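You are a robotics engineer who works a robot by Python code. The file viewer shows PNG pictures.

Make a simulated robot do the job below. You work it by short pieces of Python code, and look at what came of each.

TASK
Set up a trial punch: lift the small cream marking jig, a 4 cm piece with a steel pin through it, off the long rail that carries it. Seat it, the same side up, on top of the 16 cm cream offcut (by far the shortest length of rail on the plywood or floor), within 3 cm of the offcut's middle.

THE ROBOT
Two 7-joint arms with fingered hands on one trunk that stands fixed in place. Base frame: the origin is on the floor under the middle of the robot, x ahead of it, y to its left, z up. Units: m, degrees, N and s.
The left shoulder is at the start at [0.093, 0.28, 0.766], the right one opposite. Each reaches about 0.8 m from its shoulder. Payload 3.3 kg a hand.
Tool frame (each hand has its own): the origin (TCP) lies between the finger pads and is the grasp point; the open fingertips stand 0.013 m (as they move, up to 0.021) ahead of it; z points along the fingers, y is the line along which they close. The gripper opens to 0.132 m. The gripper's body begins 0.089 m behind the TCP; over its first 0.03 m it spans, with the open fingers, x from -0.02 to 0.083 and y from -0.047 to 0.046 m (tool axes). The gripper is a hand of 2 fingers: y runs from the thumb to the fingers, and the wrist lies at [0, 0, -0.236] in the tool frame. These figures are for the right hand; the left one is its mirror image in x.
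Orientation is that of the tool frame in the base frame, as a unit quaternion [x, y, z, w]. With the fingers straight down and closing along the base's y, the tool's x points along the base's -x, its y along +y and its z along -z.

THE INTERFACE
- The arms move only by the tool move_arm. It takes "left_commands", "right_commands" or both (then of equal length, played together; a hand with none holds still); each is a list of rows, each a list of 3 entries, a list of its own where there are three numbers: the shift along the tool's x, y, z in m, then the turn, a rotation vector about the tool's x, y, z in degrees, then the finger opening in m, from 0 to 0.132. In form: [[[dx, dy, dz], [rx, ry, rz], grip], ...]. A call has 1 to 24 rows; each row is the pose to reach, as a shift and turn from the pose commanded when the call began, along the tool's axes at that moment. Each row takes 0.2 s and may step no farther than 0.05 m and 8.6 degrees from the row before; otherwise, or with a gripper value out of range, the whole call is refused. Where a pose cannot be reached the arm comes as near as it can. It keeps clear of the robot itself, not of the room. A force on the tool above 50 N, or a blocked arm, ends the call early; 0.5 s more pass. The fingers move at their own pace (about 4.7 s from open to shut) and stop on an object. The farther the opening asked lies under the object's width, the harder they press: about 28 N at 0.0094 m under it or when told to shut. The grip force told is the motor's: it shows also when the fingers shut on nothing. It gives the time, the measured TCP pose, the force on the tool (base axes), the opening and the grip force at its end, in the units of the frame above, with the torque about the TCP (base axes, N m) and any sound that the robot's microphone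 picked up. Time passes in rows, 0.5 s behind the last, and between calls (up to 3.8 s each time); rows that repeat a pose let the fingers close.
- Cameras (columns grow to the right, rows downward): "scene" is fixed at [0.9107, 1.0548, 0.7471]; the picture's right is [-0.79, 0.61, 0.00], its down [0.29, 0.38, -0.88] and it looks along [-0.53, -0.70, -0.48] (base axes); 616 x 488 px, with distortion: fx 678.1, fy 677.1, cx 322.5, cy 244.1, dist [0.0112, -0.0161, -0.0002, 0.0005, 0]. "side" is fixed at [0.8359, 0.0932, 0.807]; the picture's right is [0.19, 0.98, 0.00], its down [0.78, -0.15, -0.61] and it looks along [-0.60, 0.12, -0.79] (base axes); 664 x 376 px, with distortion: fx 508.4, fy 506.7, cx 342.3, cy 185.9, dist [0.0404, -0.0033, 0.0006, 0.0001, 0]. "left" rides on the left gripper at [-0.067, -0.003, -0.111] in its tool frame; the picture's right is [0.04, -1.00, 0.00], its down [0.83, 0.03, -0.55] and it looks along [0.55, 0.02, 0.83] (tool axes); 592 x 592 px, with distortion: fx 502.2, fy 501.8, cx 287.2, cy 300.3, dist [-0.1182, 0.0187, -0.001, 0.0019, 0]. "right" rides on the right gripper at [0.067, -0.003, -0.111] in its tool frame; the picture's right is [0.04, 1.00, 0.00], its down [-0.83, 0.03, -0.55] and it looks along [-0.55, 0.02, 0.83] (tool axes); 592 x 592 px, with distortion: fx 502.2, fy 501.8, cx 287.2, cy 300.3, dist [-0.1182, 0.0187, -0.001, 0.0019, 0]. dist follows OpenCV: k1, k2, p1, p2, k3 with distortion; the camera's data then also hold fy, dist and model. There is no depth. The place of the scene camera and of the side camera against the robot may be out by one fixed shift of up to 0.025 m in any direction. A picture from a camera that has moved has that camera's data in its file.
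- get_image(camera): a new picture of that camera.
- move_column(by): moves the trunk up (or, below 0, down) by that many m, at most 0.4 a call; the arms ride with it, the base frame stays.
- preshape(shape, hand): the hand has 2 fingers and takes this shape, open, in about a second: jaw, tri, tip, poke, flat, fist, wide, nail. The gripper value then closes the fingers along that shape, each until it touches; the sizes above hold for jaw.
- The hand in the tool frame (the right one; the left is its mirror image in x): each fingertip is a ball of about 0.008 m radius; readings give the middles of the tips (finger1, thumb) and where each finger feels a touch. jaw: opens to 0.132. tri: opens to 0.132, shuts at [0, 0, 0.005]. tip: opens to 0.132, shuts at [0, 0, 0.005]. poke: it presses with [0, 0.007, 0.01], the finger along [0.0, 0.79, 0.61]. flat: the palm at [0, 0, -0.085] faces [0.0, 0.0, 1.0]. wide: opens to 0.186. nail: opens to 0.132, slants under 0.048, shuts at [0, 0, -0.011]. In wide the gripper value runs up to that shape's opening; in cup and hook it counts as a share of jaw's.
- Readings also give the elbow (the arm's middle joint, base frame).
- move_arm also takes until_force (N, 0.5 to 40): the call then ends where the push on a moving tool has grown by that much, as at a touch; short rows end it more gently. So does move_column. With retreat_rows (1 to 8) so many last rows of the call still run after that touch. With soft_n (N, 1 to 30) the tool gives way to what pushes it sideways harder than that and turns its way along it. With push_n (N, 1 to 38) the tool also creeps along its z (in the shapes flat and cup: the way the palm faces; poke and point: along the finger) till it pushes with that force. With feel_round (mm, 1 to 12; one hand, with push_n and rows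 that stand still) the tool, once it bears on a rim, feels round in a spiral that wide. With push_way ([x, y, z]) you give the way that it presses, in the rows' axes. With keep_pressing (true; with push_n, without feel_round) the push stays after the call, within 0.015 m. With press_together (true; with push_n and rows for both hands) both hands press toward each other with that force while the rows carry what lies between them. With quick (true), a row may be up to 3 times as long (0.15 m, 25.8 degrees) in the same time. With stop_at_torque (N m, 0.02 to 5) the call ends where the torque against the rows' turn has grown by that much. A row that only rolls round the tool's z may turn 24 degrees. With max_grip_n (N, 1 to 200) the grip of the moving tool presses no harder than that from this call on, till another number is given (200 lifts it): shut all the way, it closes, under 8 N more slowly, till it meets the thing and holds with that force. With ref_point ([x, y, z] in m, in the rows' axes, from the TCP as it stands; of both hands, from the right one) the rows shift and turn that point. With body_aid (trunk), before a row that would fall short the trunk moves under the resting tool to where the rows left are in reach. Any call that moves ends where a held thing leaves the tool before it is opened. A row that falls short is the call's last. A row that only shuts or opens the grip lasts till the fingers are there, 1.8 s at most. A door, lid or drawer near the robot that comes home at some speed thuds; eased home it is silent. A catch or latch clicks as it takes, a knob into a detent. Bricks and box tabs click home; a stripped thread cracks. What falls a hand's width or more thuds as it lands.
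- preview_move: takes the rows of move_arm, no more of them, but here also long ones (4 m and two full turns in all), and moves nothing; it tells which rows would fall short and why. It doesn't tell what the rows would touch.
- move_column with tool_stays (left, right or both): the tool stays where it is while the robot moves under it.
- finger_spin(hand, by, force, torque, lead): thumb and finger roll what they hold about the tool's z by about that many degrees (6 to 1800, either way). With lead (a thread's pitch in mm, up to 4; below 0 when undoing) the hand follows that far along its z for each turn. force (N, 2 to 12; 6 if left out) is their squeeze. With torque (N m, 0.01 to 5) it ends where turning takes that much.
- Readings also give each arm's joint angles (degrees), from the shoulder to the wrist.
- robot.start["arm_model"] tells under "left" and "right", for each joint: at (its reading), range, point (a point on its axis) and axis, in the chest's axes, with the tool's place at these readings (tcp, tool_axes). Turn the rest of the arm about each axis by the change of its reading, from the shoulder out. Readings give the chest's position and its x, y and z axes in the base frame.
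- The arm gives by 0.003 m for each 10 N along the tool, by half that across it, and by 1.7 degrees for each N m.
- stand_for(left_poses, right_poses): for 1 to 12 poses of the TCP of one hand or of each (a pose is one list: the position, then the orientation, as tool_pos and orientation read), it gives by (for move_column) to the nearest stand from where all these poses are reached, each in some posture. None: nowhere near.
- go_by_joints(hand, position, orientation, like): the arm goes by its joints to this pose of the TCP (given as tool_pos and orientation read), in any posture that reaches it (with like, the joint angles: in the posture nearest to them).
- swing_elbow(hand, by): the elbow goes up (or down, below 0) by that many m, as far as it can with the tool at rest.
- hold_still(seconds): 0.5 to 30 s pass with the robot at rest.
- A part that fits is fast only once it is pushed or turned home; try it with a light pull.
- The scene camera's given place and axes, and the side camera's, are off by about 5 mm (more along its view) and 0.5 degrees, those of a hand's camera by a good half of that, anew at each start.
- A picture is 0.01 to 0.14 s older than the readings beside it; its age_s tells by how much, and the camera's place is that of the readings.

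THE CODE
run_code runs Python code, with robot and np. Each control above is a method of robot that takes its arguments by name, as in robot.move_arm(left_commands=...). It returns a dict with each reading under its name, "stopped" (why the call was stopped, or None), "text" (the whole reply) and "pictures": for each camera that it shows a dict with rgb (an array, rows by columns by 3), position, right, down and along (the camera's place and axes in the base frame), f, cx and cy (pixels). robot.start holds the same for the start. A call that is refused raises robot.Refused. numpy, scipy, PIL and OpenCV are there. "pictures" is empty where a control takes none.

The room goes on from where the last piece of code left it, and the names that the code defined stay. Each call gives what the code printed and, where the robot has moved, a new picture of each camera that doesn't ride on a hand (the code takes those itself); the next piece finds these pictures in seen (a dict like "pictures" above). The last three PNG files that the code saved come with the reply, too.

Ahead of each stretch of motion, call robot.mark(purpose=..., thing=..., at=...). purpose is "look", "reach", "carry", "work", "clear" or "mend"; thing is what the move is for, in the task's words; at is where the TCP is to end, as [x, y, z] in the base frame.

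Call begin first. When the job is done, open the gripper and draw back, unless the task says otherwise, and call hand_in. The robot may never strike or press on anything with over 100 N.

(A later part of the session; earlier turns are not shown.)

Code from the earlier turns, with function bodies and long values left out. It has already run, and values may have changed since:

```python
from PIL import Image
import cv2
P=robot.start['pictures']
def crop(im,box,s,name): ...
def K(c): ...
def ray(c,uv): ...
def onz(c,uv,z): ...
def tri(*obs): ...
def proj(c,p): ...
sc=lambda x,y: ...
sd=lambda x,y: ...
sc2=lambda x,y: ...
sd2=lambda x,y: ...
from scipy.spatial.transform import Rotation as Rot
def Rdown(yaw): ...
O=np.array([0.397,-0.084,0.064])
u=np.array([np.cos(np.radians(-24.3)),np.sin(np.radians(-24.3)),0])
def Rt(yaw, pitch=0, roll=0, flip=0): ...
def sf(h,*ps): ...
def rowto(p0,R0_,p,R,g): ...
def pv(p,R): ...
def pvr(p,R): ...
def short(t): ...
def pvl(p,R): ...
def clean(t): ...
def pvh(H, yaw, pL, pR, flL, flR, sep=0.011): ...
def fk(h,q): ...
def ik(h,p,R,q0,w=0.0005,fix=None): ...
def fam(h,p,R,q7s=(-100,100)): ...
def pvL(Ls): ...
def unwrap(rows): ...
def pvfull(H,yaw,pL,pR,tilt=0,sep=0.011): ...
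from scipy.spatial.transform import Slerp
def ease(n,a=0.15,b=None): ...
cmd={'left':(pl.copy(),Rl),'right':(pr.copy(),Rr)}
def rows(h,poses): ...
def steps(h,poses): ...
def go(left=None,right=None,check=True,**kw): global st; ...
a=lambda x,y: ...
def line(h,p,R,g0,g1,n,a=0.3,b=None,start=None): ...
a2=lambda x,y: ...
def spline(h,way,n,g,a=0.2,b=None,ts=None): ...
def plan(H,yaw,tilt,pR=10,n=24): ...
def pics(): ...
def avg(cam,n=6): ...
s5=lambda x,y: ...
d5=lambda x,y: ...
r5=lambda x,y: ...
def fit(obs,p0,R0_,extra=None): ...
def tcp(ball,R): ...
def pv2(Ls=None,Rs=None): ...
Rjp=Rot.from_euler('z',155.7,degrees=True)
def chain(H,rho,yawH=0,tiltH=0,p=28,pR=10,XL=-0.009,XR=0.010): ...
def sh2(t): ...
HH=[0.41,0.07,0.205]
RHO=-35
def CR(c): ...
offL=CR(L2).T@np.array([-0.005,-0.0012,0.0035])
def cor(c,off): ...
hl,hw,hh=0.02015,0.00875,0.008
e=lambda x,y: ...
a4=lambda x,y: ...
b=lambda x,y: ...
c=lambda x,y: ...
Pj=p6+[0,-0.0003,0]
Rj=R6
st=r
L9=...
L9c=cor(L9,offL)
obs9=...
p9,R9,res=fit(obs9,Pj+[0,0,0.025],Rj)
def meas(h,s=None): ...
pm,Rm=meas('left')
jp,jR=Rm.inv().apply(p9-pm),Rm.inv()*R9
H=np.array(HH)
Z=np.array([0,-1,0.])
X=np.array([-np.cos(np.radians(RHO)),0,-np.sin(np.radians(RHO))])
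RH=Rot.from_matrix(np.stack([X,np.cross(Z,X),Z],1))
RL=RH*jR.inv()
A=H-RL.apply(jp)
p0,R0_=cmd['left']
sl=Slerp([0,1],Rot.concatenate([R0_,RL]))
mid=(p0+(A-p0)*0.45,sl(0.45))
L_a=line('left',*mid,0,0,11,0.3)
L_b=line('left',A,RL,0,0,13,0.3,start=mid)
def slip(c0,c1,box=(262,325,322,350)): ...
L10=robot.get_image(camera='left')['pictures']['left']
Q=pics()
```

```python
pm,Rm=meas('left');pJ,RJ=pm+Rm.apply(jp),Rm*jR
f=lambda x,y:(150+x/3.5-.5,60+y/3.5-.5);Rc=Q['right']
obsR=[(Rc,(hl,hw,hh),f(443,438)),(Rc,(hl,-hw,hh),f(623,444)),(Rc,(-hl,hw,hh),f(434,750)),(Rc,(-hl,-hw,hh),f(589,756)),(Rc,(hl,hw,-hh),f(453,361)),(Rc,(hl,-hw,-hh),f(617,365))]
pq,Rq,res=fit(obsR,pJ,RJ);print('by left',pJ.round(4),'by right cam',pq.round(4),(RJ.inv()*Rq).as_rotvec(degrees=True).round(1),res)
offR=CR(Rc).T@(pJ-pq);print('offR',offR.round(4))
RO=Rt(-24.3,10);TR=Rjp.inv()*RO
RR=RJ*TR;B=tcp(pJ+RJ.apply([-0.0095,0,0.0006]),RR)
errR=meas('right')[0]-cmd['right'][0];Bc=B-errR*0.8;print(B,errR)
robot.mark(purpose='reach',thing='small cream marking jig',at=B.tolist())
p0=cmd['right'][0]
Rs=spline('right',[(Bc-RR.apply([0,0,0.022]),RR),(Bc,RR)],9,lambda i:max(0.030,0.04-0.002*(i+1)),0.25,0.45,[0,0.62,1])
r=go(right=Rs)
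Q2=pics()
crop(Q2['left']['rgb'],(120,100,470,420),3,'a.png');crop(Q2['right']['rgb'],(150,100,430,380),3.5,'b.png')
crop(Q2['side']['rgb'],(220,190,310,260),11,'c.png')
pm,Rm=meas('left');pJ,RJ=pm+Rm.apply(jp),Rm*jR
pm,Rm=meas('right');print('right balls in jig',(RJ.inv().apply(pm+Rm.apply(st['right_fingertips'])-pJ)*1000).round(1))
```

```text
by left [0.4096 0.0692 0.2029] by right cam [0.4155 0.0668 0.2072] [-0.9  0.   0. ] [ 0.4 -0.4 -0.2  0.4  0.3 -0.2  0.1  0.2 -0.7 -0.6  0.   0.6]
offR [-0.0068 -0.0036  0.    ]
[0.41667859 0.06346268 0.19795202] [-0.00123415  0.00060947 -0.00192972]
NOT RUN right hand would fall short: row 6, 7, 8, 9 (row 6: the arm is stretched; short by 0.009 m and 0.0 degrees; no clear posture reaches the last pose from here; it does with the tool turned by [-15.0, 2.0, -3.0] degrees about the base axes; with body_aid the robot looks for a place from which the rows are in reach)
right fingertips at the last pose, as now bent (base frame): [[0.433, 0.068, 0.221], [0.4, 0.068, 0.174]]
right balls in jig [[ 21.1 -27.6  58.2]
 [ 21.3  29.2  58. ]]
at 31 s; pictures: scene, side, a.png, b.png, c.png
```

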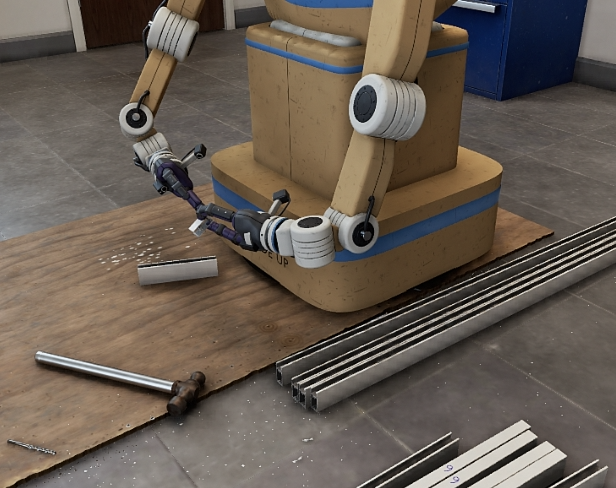

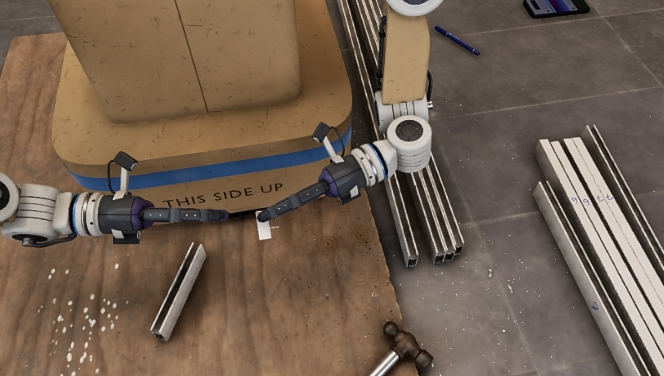

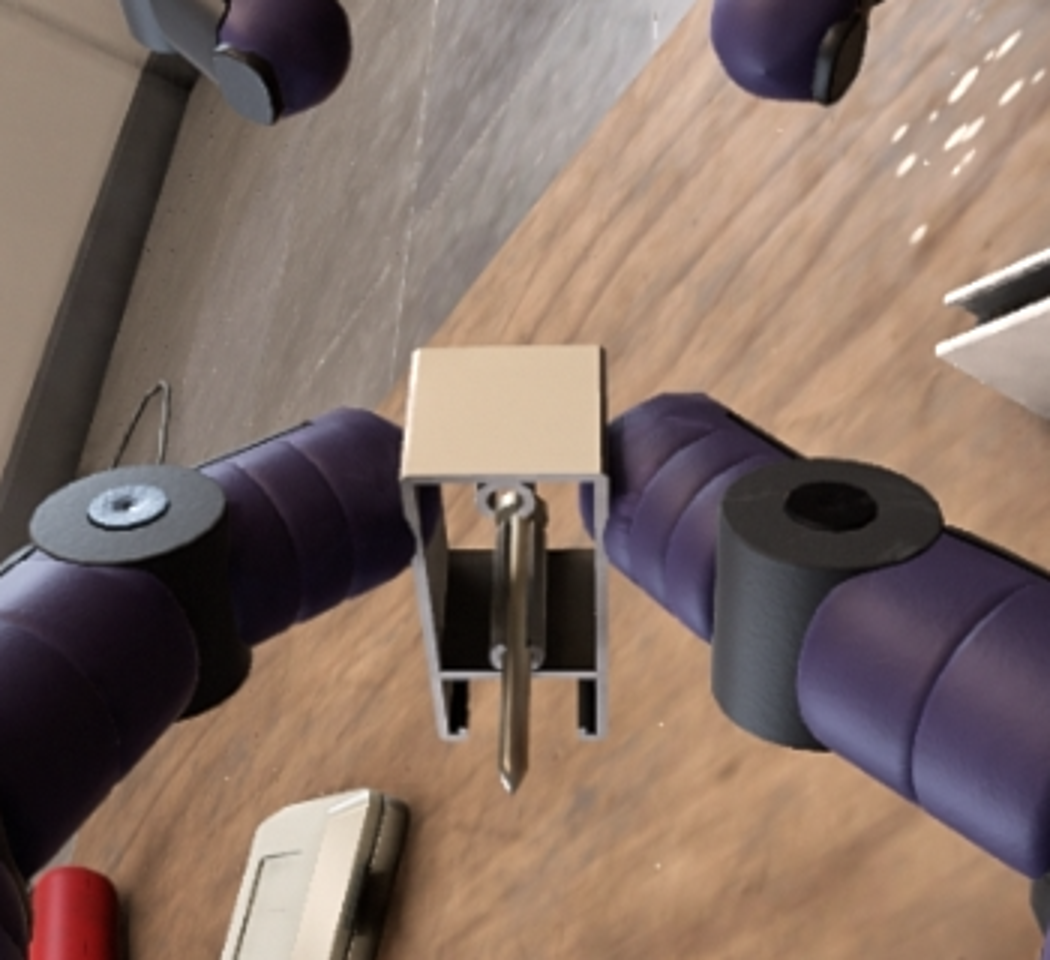

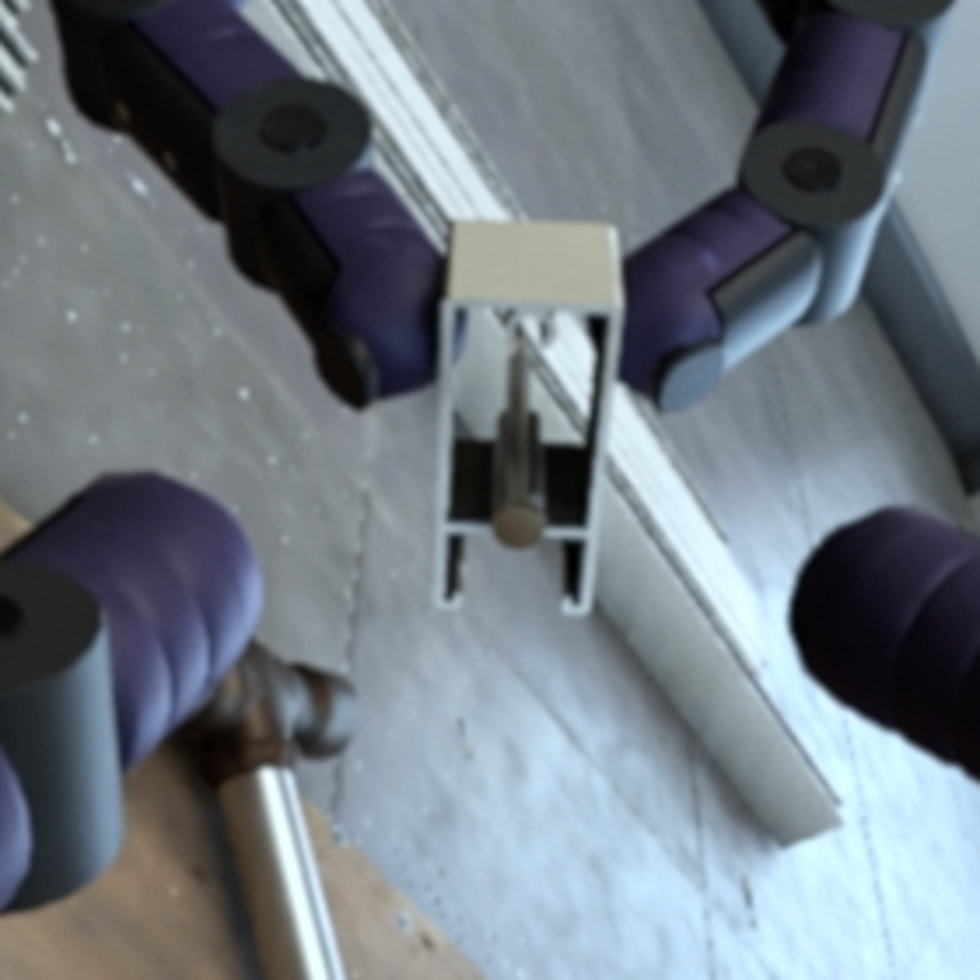

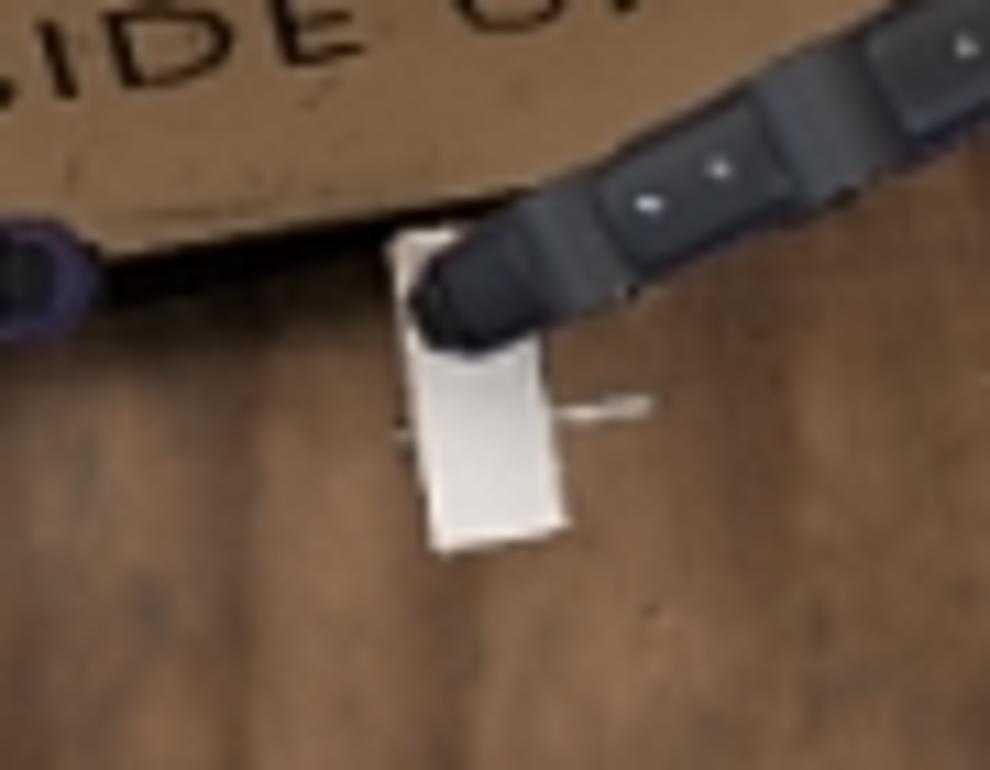

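```python
pm,Rm=meas('right');t=pm+Rm.apply(st['right_fingertips'])
print('right tips in left cam',(proj(cor(Q2['left'],offL),t)-[120,100]+.5)*3,'in right cam',(proj(Q2['right'],t)-[150,100]+.5)*3.5)
dv=np.array([-0.018,-0.022,0.024]);A2=cmd['left'][0]+dv
back=A2-RL.apply([0,0,0.06])
print(pv2([(A2,RL,0),(A2,RL,0),(back,RL,0.04),(back+[0,0.08,0.02],RL,0.04),(back+[0,0.08,0.02],RL,0.04)],[(*cmd['right'],0.04),(Bc+dv+[0.003,0.003,-0.004],RR,0.03),(Bc+dv,RR,0.0),(O+[0,0,0.04],RO,0),(O+0.008*u,RO,0)]))
robot.mark(purpose='carry',thing='small cream marking jig',at=A2.tolist())
r=go(left=line('left',A2,RL,0,0,6,0.4))
Q2=pics()
crop(Q2['left']['rgb'],(120,100,470,420),3,'a.png');crop(Q2['right']['rgb'],(150,100,430,380),3.5,'b.png')
crop(Q2['side']['rgb'],(200,170,290,240),11,'c.png')
pm,Rm=meas('left');pJ,RJ=pm+Rm.apply(jp),Rm*jR
pm,Rm=meas('right');print('right balls in jig',(RJ.inv().apply(pm+Rm.apply(st['right_fingertips'])-pJ)*1000).round(1))
t=pm+Rm.apply(st['right_fingertips'])
print('right tips in left cam',(proj(cor(Q2['left'],offL),t)-[120,100]+.5)*3)
```

```text
right tips in left cam [[276.2278292   45.18612506]
 [776.43704278  27.62181942]] in right cam [[813.72524095 596.57920512]
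 [ 74.97787717 564.85088974]]
left hand would fall short: row 1, 2, 3, 4, 5 (row 1: joint 5 at its end (1 is at the shoulder); short by 0.017 m and 0.0 degrees; another posture of the arm reaches the last pose; )
left err [-0.0003  0.0017 -0.0039] [ 0.09 -0.1  -0.18]
None
time_s: 33.9
left_tool_pos: [0.3827, 0.0555, 0.2308]
left_orientation: [0.685, 0.315, -0.099, 0.65]
left_contact_force: [0.8, -0.1, -0.7]
left_ft_torque: [0.02, 0.04, -0.03]
left_width: 0.0132
left_grasp_force: 9.3
left_shape: jaw
left_fingertips: [[0.0004, 0.0144, 0.005], [-0.0002, -0.0138, 0.0046]]
left_touch: [[0.0002, 0.0106, 0.0039], [0.0002, -0.0078, 0.0052]]
left_joint angles: [54.8, -17.3, 132.3, 38.3, -84.5, -115.8, -54.8]
left_elbow: [0.2301, 0.2135, 0.4565]
right_tool_pos: [0.3912, 0.0063, 0.2152]
right_orientation: [0.268, 0.691, 0.654, -0.153]
right_contact_force: [-0.6, 0.9, -1.1]
right_ft_torque: [0.01, -0.02, -0.02]
right_width: 0.0388
right_grasp_force: 0.1
right_shape: jaw
right_fingertips: [[-0.0003, 0.0278, 0.0046], [0.0001, -0.029, 0.005]]
right_joint angles: [51.6, 7.3, -55.3, 25.8, -51.4, 50.3, 16.2]
right_elbow: [0.2519, -0.2961, 0.4536]
left joints allow a turn about the tool's z of: [110.0, -220.0]
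trunk travel left (down, up): [-0.001, 0.76]
chest position: [0.0928, 0.0005, 0.7194]
chest axes: [[0.9019, 0.0, -0.432], [0.0, 1.0, 0.0002], [0.432, -0.0002, 0.9019]]
right balls in jig [[ -6.4 -19.5  38.8]
 [ -6.2  37.3  38.6]]
right tips in left cam [[371.76450289 342.65564544]
 [863.2071427  333.5880508 ]]
at 34 s; pictures: scene, side, a.png, b.png, c.png
```

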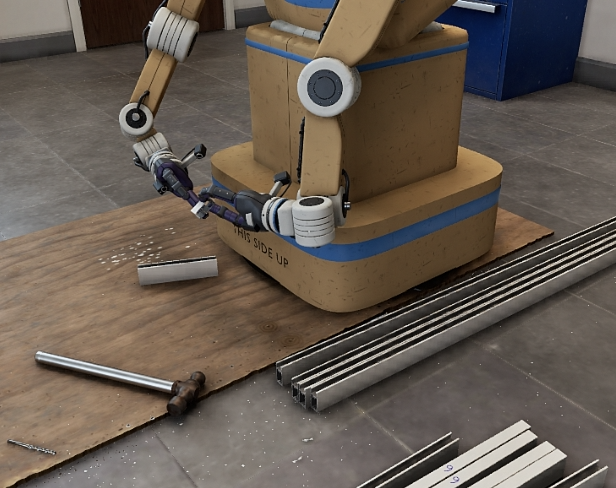

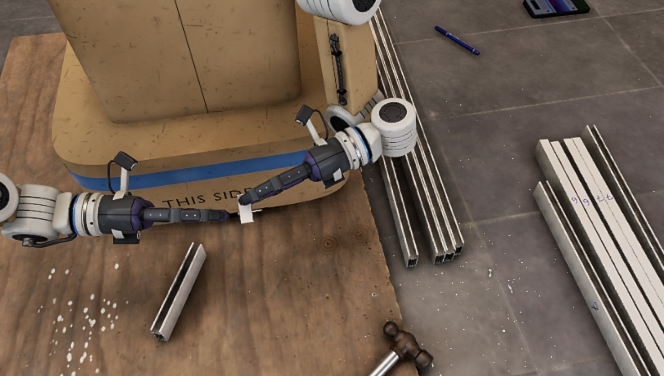

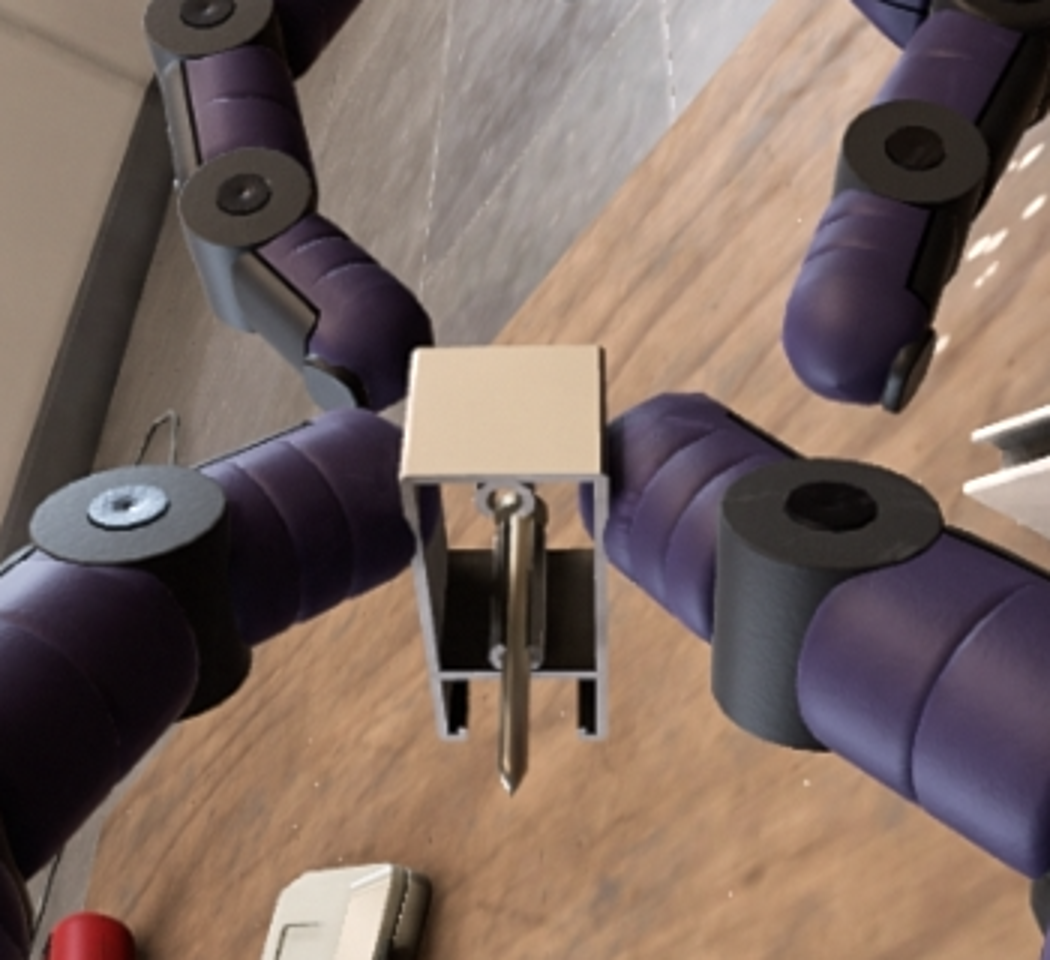

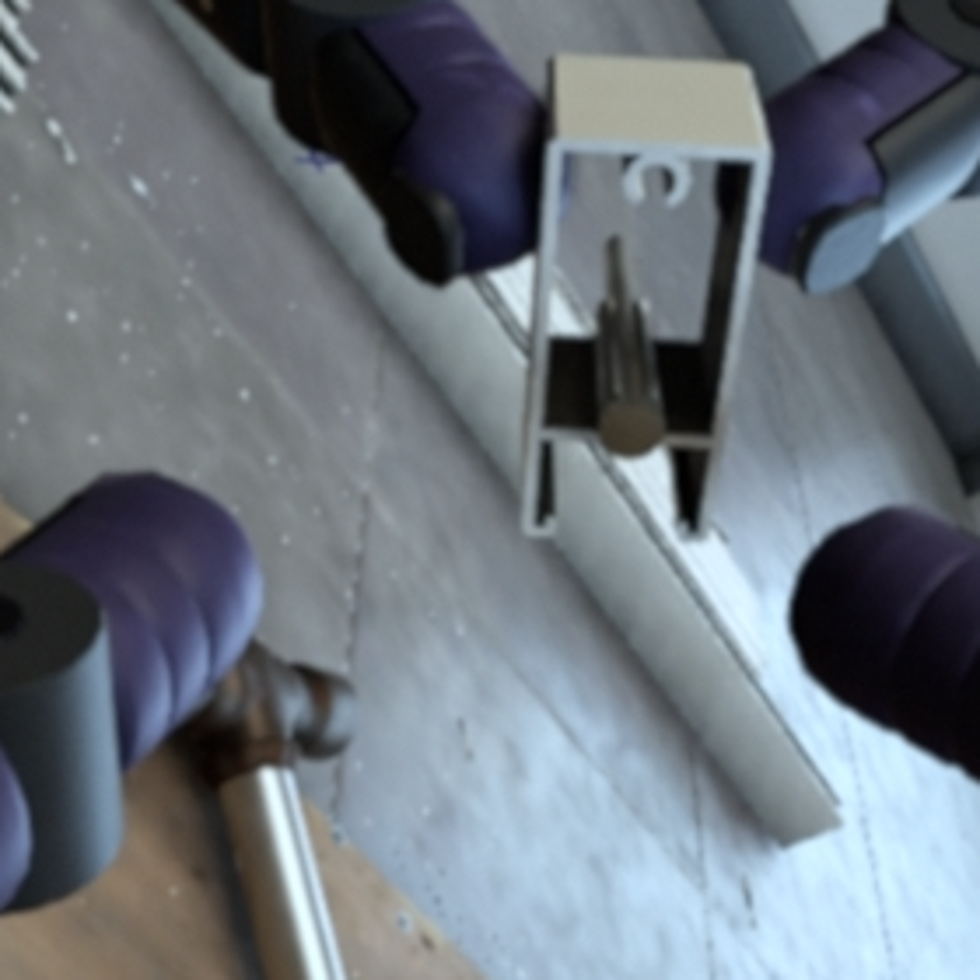

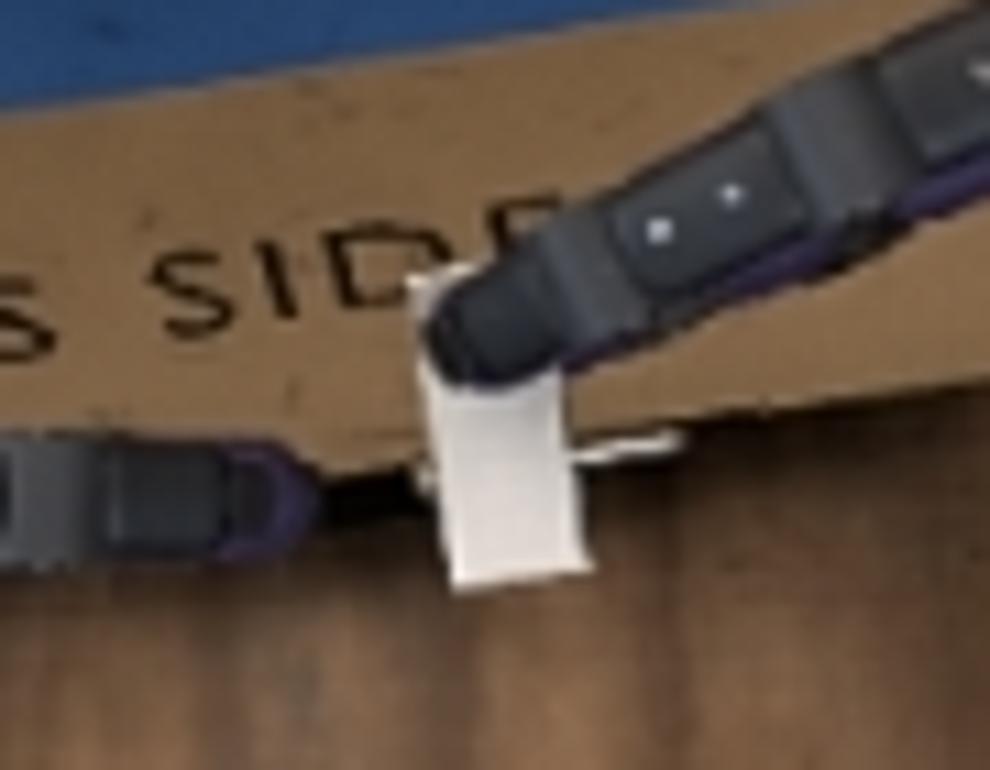

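```python
z=robot.preview_move(left_commands=[[[0,0,0],[0,0,0],0]]);print(z['text'],(A2+RL.apply(st['left_fingertips'])).round(3))
cmd['left']=(A2,RL)
f=lambda x,y:(150+x/3.5-.5,100+y/3.5-.5);offR=np.array([-0.004,-0.0030,0.0]);Rc=cor(Q2['right'],offR)
obsR=[(Rc,(hl,hw,hh),f(547,138)),(Rc,(hl,-hw,hh),f(773,149)),(Rc,(-hl,hw,hh),f(521,535)),(Rc,(-hl,-hw,hh),f(716,543)),(Rc,(hl,hw,-hh),f(553,56)),(Rc,(hl,-hw,-hh),f(751,64))]
pq,Rq,res=fit(obsR,pJ,RJ);print('right cam minus model, jig axes',(RJ.inv().apply(pq-pJ)*1000).round(1),(RJ.inv()*Rq).as_rotvec(degrees=True).round(1),res)
RR=RJ*TR;B=tcp(pJ+RJ.apply([-0.0095,0.0008,0.0006]),RR)
errR=meas('right')[0]-cmd['right'][0];Bc=B-errR*0.8
Rs=spline('right',[(Bc-RR.apply([0,0,0.018]),RR),(Bc,RR)],8,lambda i:0.04 if i<4 else 0.031,0.25,0.45,[0,0.55,1])
print(pv2(None,Rs))
for d1,R1_ in [(-RL.apply([0,0,0.05]),RL),(np.array([0,0.05,0]),RL),(np.array([0.0,0.05,0.01]),Rot.from_euler('x',15,degrees=True)*RL)]:
    Lb=[(A2,RL,0.04),(A2+d1,R1_,0.04),(np.array([0.39,0.27,0.2]),Rot.from_euler('x',55,degrees=True)*RL,0.04)]
    print(pv2(Lb,[(Bc,RR,0)]*3))
```

```text
every row is in reach
left fingertips at the last pose, as now bent (base frame): [[0.393, 0.05, 0.244], [0.376, 0.049, 0.22]] [[0.393 0.05  0.246]
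 [0.376 0.049 0.223]]
right cam minus model, jig axes [-0.2 -3.1  2.2] [-1.3 -0.9  0.7] [ 0.7  0.1 -0.7 -0.   1.4  0.2 -1.3  0.3 -0.8 -0.5  0.7 -0. ]
every row is in reach
left hand would fall short: row 2, 3 (row 2: joint 5, 6 at its end (1 is at the shoulder); short by 0.048 m and 0.0 degrees; another posture of the arm reaches the last pose; )
left hand would fall short: row 2, 3 (row 2: joint 5, 6 at its end (1 is at the shoulder); short by 0.04 m and 0.0 degrees; another posture of the arm reaches the last pose; )
left hand would fall short: row 2, 3 (row 2: joint 5, 6 at its end (1 is at the shoulder); short by 0.05 m and 15.0 degrees; another posture of the arm reaches the last pose; )
at 34 s; pictures: scene, side
```

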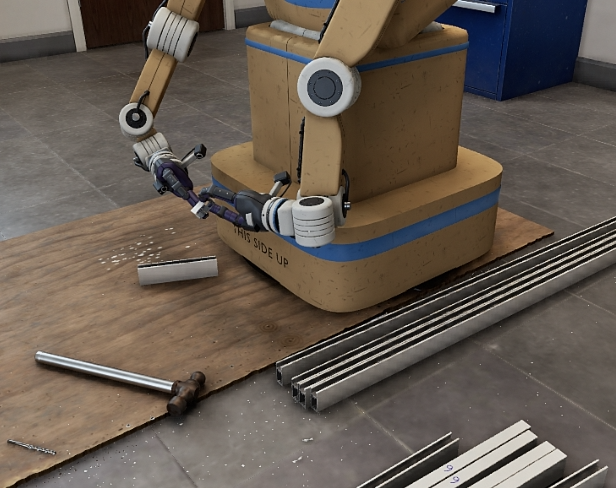

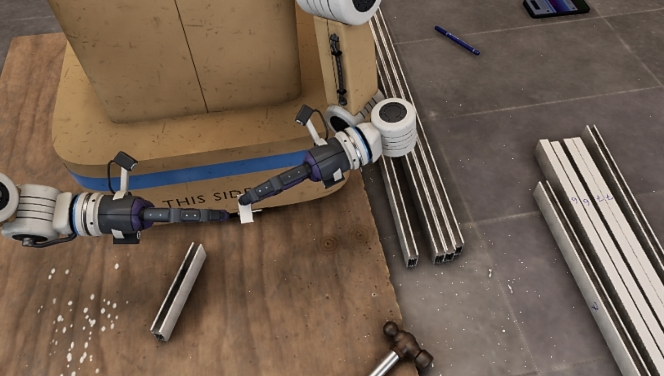

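```python
for h in ('left','right'):
    pm,Rm=meas(h);c=Q2[h]
    print(h,Rm.inv().apply(c['position']-pm).round(4),Rm.inv().apply(CR(c).T).round(3).tolist(),proj(c,pm+Rm.apply(st[h+'_fingertips'])))
    pm,Rm=meas(h,robot.start);c=P[h]
    print(' start',Rm.inv().apply(c['position']-pm).round(4),proj(c,pm+Rm.apply(robot.start[h+'_fingertips'])))
Image.fromarray(Q2['right']['rgb']).save('a.png')
```

```text
left [-0.0669 -0.0019 -0.1083] [[0.043, -0.999, -0.001], [0.832, 0.037, -0.554], [0.553, 0.023, 0.833]] [[235.76819134 276.76487305]
 [343.30123603 271.49521605]]
 start [-0.0662 -0.0031 -0.1117] [[ 21.22270552 274.29797477]
 [559.02242843 258.36680763]]
right [ 0.0665 -0.0003 -0.1122] [[0.04, 0.999, -0.0], [-0.832, 0.033, -0.554], [-0.553, 0.022, 0.833]] [[381.4668764  270.00119118]
 [170.36572061 260.82295945]]
 start [ 0.0666 -0.0025 -0.1122] [[550.62227378 275.78808728]
 [ 16.78179467 257.41794208]]
at 34 s; pictures: a.png
```

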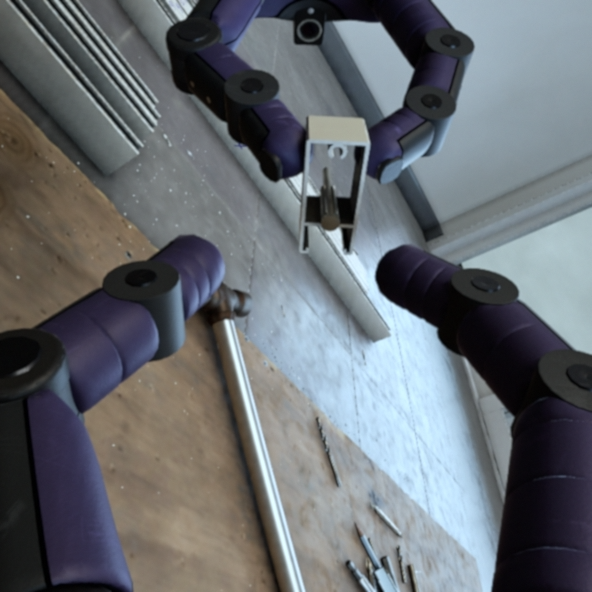

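```python
def inplane(c,uv,pq,Rq,dist):
    o,d=ray(c,uv);return (Rq.inv().apply(o+d*dist-pq)*1000).round(1)
# left picture (the jig is where it was in L9)
uvm=(120+607.5/3-.5,100+338/3-.5);dl=0.0408*502.2/((783-432)/3)
print('left cam: right tips mid in jig',inplane(L9c,uvm,p9,R9,dl),dl)
dr=0.0408*502.2/((792-262)/3.5)
print('right cam:',inplane(Rc,f(527,598),pq,Rq,dr),dr)
B=tcp(pJ+RJ.apply([-0.0095,0.0005,0.0008]),RR);Bc=B-errR*0.8
Rs=spline('right',[(Bc-RR.apply([0,0,0.018]),RR),(Bc,RR)],8,lambda i:0.04 if i<4 else 0.031,0.25,0.45,[0,0.55,1])
robot.mark(purpose='reach',thing='small cream marking jig',at=B.tolist())
r=go(right=Rs)
Q3=pics()
crop(Q3['left']['rgb'],(120,100,470,420),3,'a.png');crop(Q3['right']['rgb'],(150,100,430,380),3.5,'b.png')
crop(Q3['side']['rgb'],(200,170,290,240),11,'c.png')
pm,Rm=meas('left');pJ,RJ=pm+Rm.apply(jp),Rm*jR
pm,Rm=meas('right');print('right balls in jig',(RJ.inv().apply(pm+Rm.apply(st['right_fingertips'])-pJ)*1000).round(1))
```

```text
left cam: right tips mid in jig [-3.7  9.3 36. ] 0.17512615384615385
right cam: [-4.6  9.  35. ] 0.13530973584905662
right err [-0.0026 -0.0005  0.0001] [ 0.2  -0.15 -0.2 ]
None
time_s: 36.3
left_tool_pos: [0.3827, 0.0557, 0.2307]
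left_orientation: [0.685, 0.315, -0.098, 0.65]
left_contact_force: [0.2, 0.0, 0.4]
left_ft_torque: [-0.02, 0.0, -0.02]
left_width: 0.0132
left_grasp_force: 10.3
left_shape: jaw
left_fingertips: [[0.0004, 0.0144, 0.005], [-0.0002, -0.0138, 0.0046]]
left_touch: [[0.0001, 0.0095, 0.0047], [0.001, -0.0087, 0.0048]]
left_joint angles: [54.8, -17.3, 132.3, 38.3, -84.5, -115.8, -54.8]
left_elbow: [0.2311, 0.211, 0.4554]
right_tool_pos: [0.3969, 0.0428, 0.2215]
right_orientation: [0.271, 0.688, 0.656, -0.15]
right_contact_force: [0.3, -0.7, 0.5]
right_ft_torque: [0.0, -0.01, -0.01]
right_width: 0.0305
right_grasp_force: 0.1
right_shape: jaw
right_fingertips: [[-0.0007, 0.0226, 0.0047], [-0.0001, -0.0236, 0.005]]
right_joint angles: [52.0, 2.6, -54.5, 24.3, -48.2, 47.6, 18.0]
right_elbow: [0.2546, -0.2697, 0.4581]
right joints allow a turn about the tool's z of: [150.0, -280.0]
trunk travel left (down, up): [-0.001, 0.76]
chest position: [0.0928, 0.0006, 0.7194]
chest axes: [[0.9018, 0.0, -0.4321], [0.0, 1.0, 0.0], [0.4321, 0.0, 0.9018]]
right balls in jig [[ -7.8 -22.7   2.7]
 [ -7.3  23.5   2.1]]
at 36 s; pictures: scene, side, a.png, b.png, c.png
```

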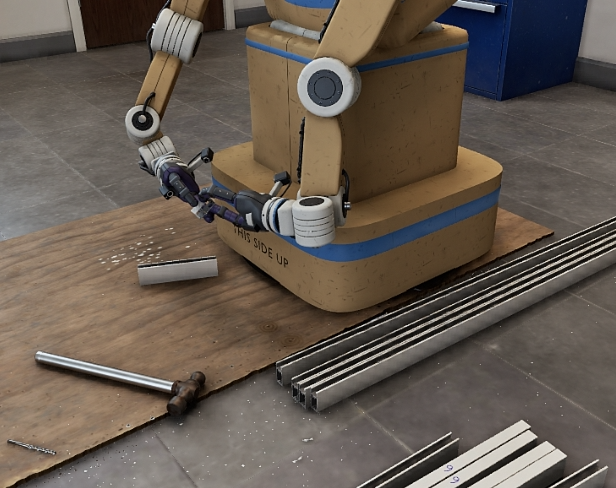

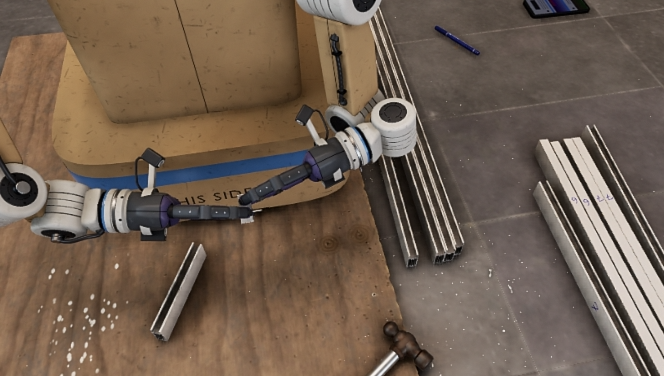

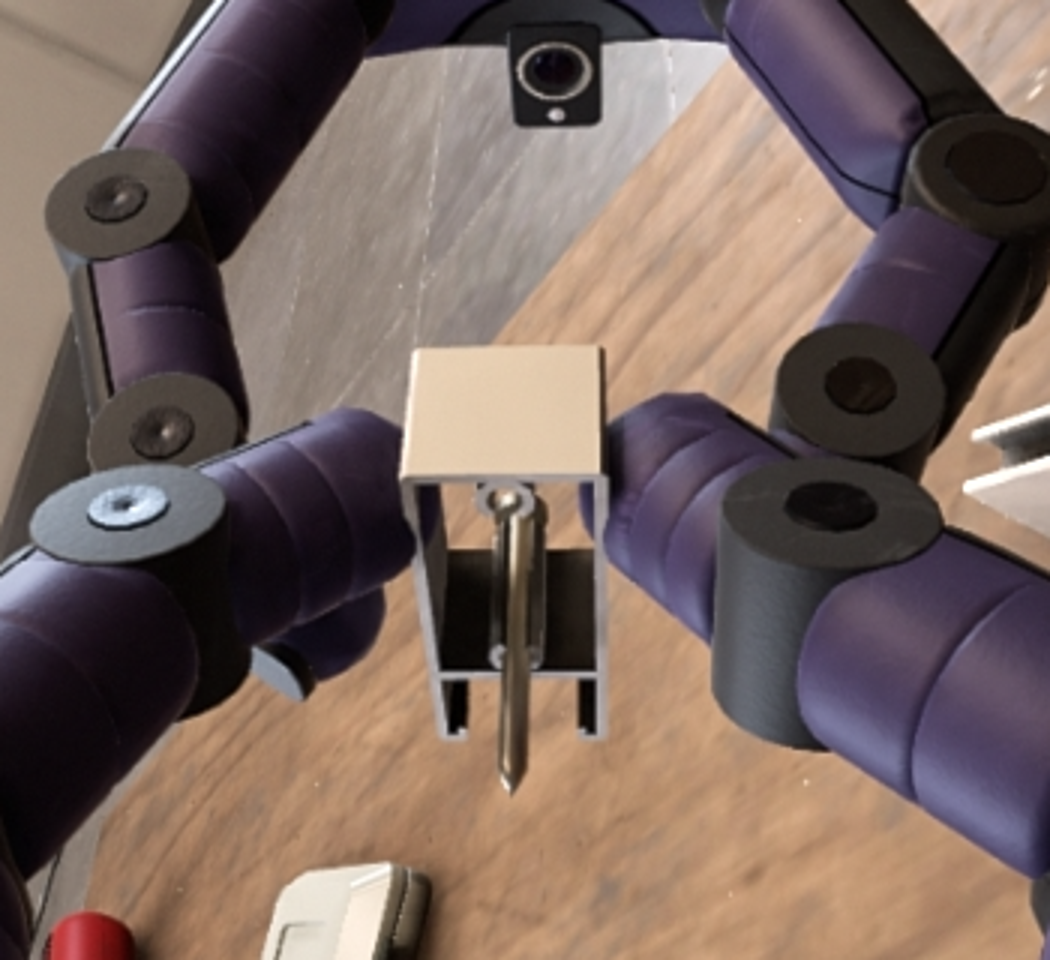

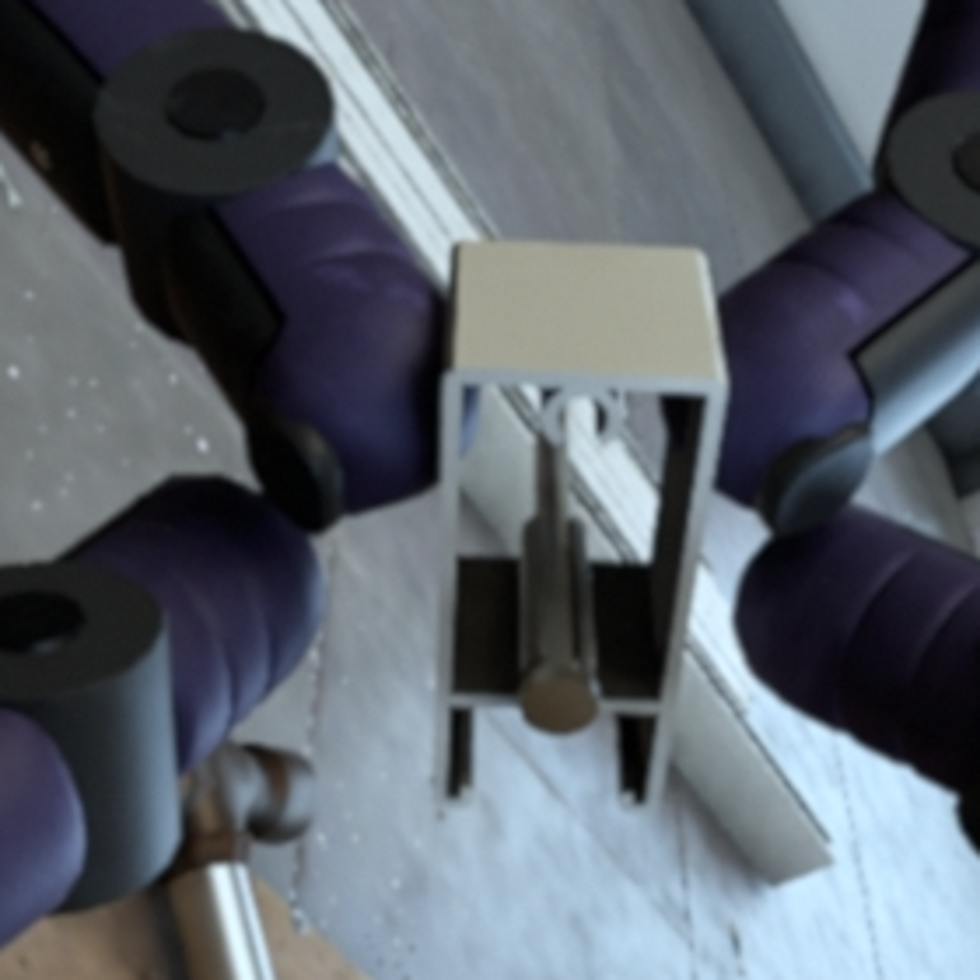

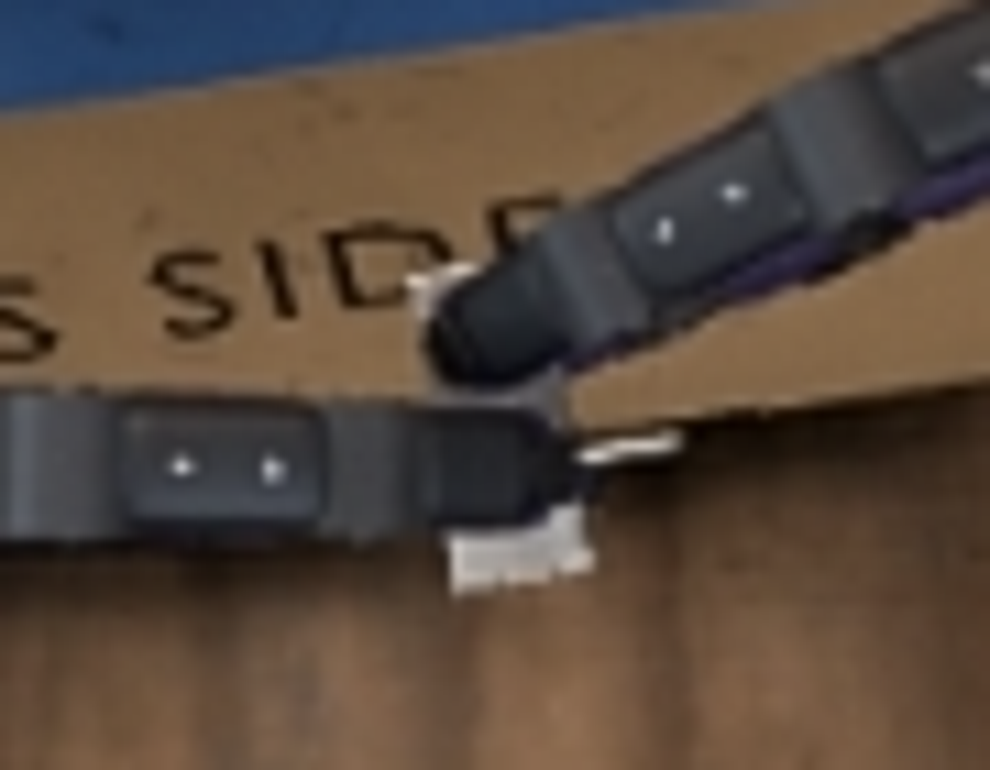

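```python
Rc=Q3['right']
obsR=[(Rc,(hl,hw,hh),f(443,368)),(Rc,(hl,-hw,hh),f(729,380)),(Rc,(-hl,hw,hh),f(432,804)),(Rc,(-hl,-hw,hh),f(660,812)),(Rc,(hl,hw,-hh),f(454,240)),(Rc,(hl,-hw,-hh),f(704,250))]
pq,Rq,res=fit(obsR,pJ,RJ);print(res)
dr=0.0302*502.2/((736-327)/3.5);m=inplane(Rc,f(531,600),pq,Rq,0.134);print(m,dr,(Rq.inv()*meas('right')[1]).as_matrix().T.round(3))
Bc2=cmd['right'][0]+RJ.apply([-0.0008,-m[1]/1000,0.0])
robot.mark(purpose='reach',thing='small cream marking jig',at=Bc2.tolist())
r=go(right=[(Bc2,RR,0.027),(Bc2,RR,0.0)],max_grip_n=10)
Q4=pics()
crop(Q4['left']['rgb'],(120,100,470,420),3,'a.png');crop(Q4['right']['rgb'],(150,100,430,380),3.5,'b.png')
crop(Q4['side']['rgb'],(200,170,290,240),11,'c.png')
```

```text
[ 0.7  0.2 -0.8 -0.   0.6  0.2 -0.6  0.2 -0.4 -0.4  0.5 -0.2]
[-6.4  1.9 -0.9] 0.12978616136919316 [[ 0.982 -0.001 -0.19 ]
 [-0.002 -1.    -0.004]
 [-0.19   0.004 -0.982]]
right err [-0.0021 -0.0001 -0.0014] [ 0.04 -0.14 -0.15]
None
time_s: 37.8
left_tool_pos: [0.3827, 0.0556, 0.2307]
left_orientation: [0.685, 0.315, -0.098, 0.65]
left_contact_force: [0.7, -0.1, -0.8]
left_ft_torque: [-0.02, -0.04, -0.01]
left_width: 0.0132
left_grasp_force: 10.0
left_shape: jaw
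left_fingertips: [[0.0004, 0.0144, 0.005], [-0.0002, -0.0138, 0.0046]]
left_touch: [[-0.0003, 0.0101, 0.0045], [-0.0003, -0.0084, 0.0057]]
left_joint angles: [54.8, -17.3, 132.3, 38.3, -84.5, -115.8, -54.8]
left_elbow: [0.2311, 0.2135, 0.4541]
right_tool_pos: [0.3992, 0.0432, 0.2211]
right_orientation: [0.271, 0.689, 0.655, -0.15]
right_contact_force: [-0.5, 0.8, 0.5]
right_ft_torque: [0.01, -0.01, 0.02]
right_width: 0.0153
right_grasp_force: 9.7
right_shape: jaw
right_fingertips: [[0.0001, 0.0139, 0.0051], [-0.0006, -0.0151, 0.0044]]
right_touch: [[0.0001, 0.0089, 0.0042], [-0.0006, -0.0094, 0.004]]
right_joint angles: [52.0, 2.8, -53.7, 24.7, -48.8, 46.9, 17.7]
right_elbow: [0.2525, -0.2694, 0.4583]
right joints allow a turn about the tool's z of: [150.0, -280.0]
trunk travel left (down, up): [-0.001, 0.76]
chest position: [0.0928, 0.0006, 0.7194]
chest axes: [[0.9018, 0.0, -0.4321], [0.0, 1.0, 0.0], [0.4321, 0.0, 0.9018]]
at 38 s; pictures: scene, side, a.png, b.png, c.png
```

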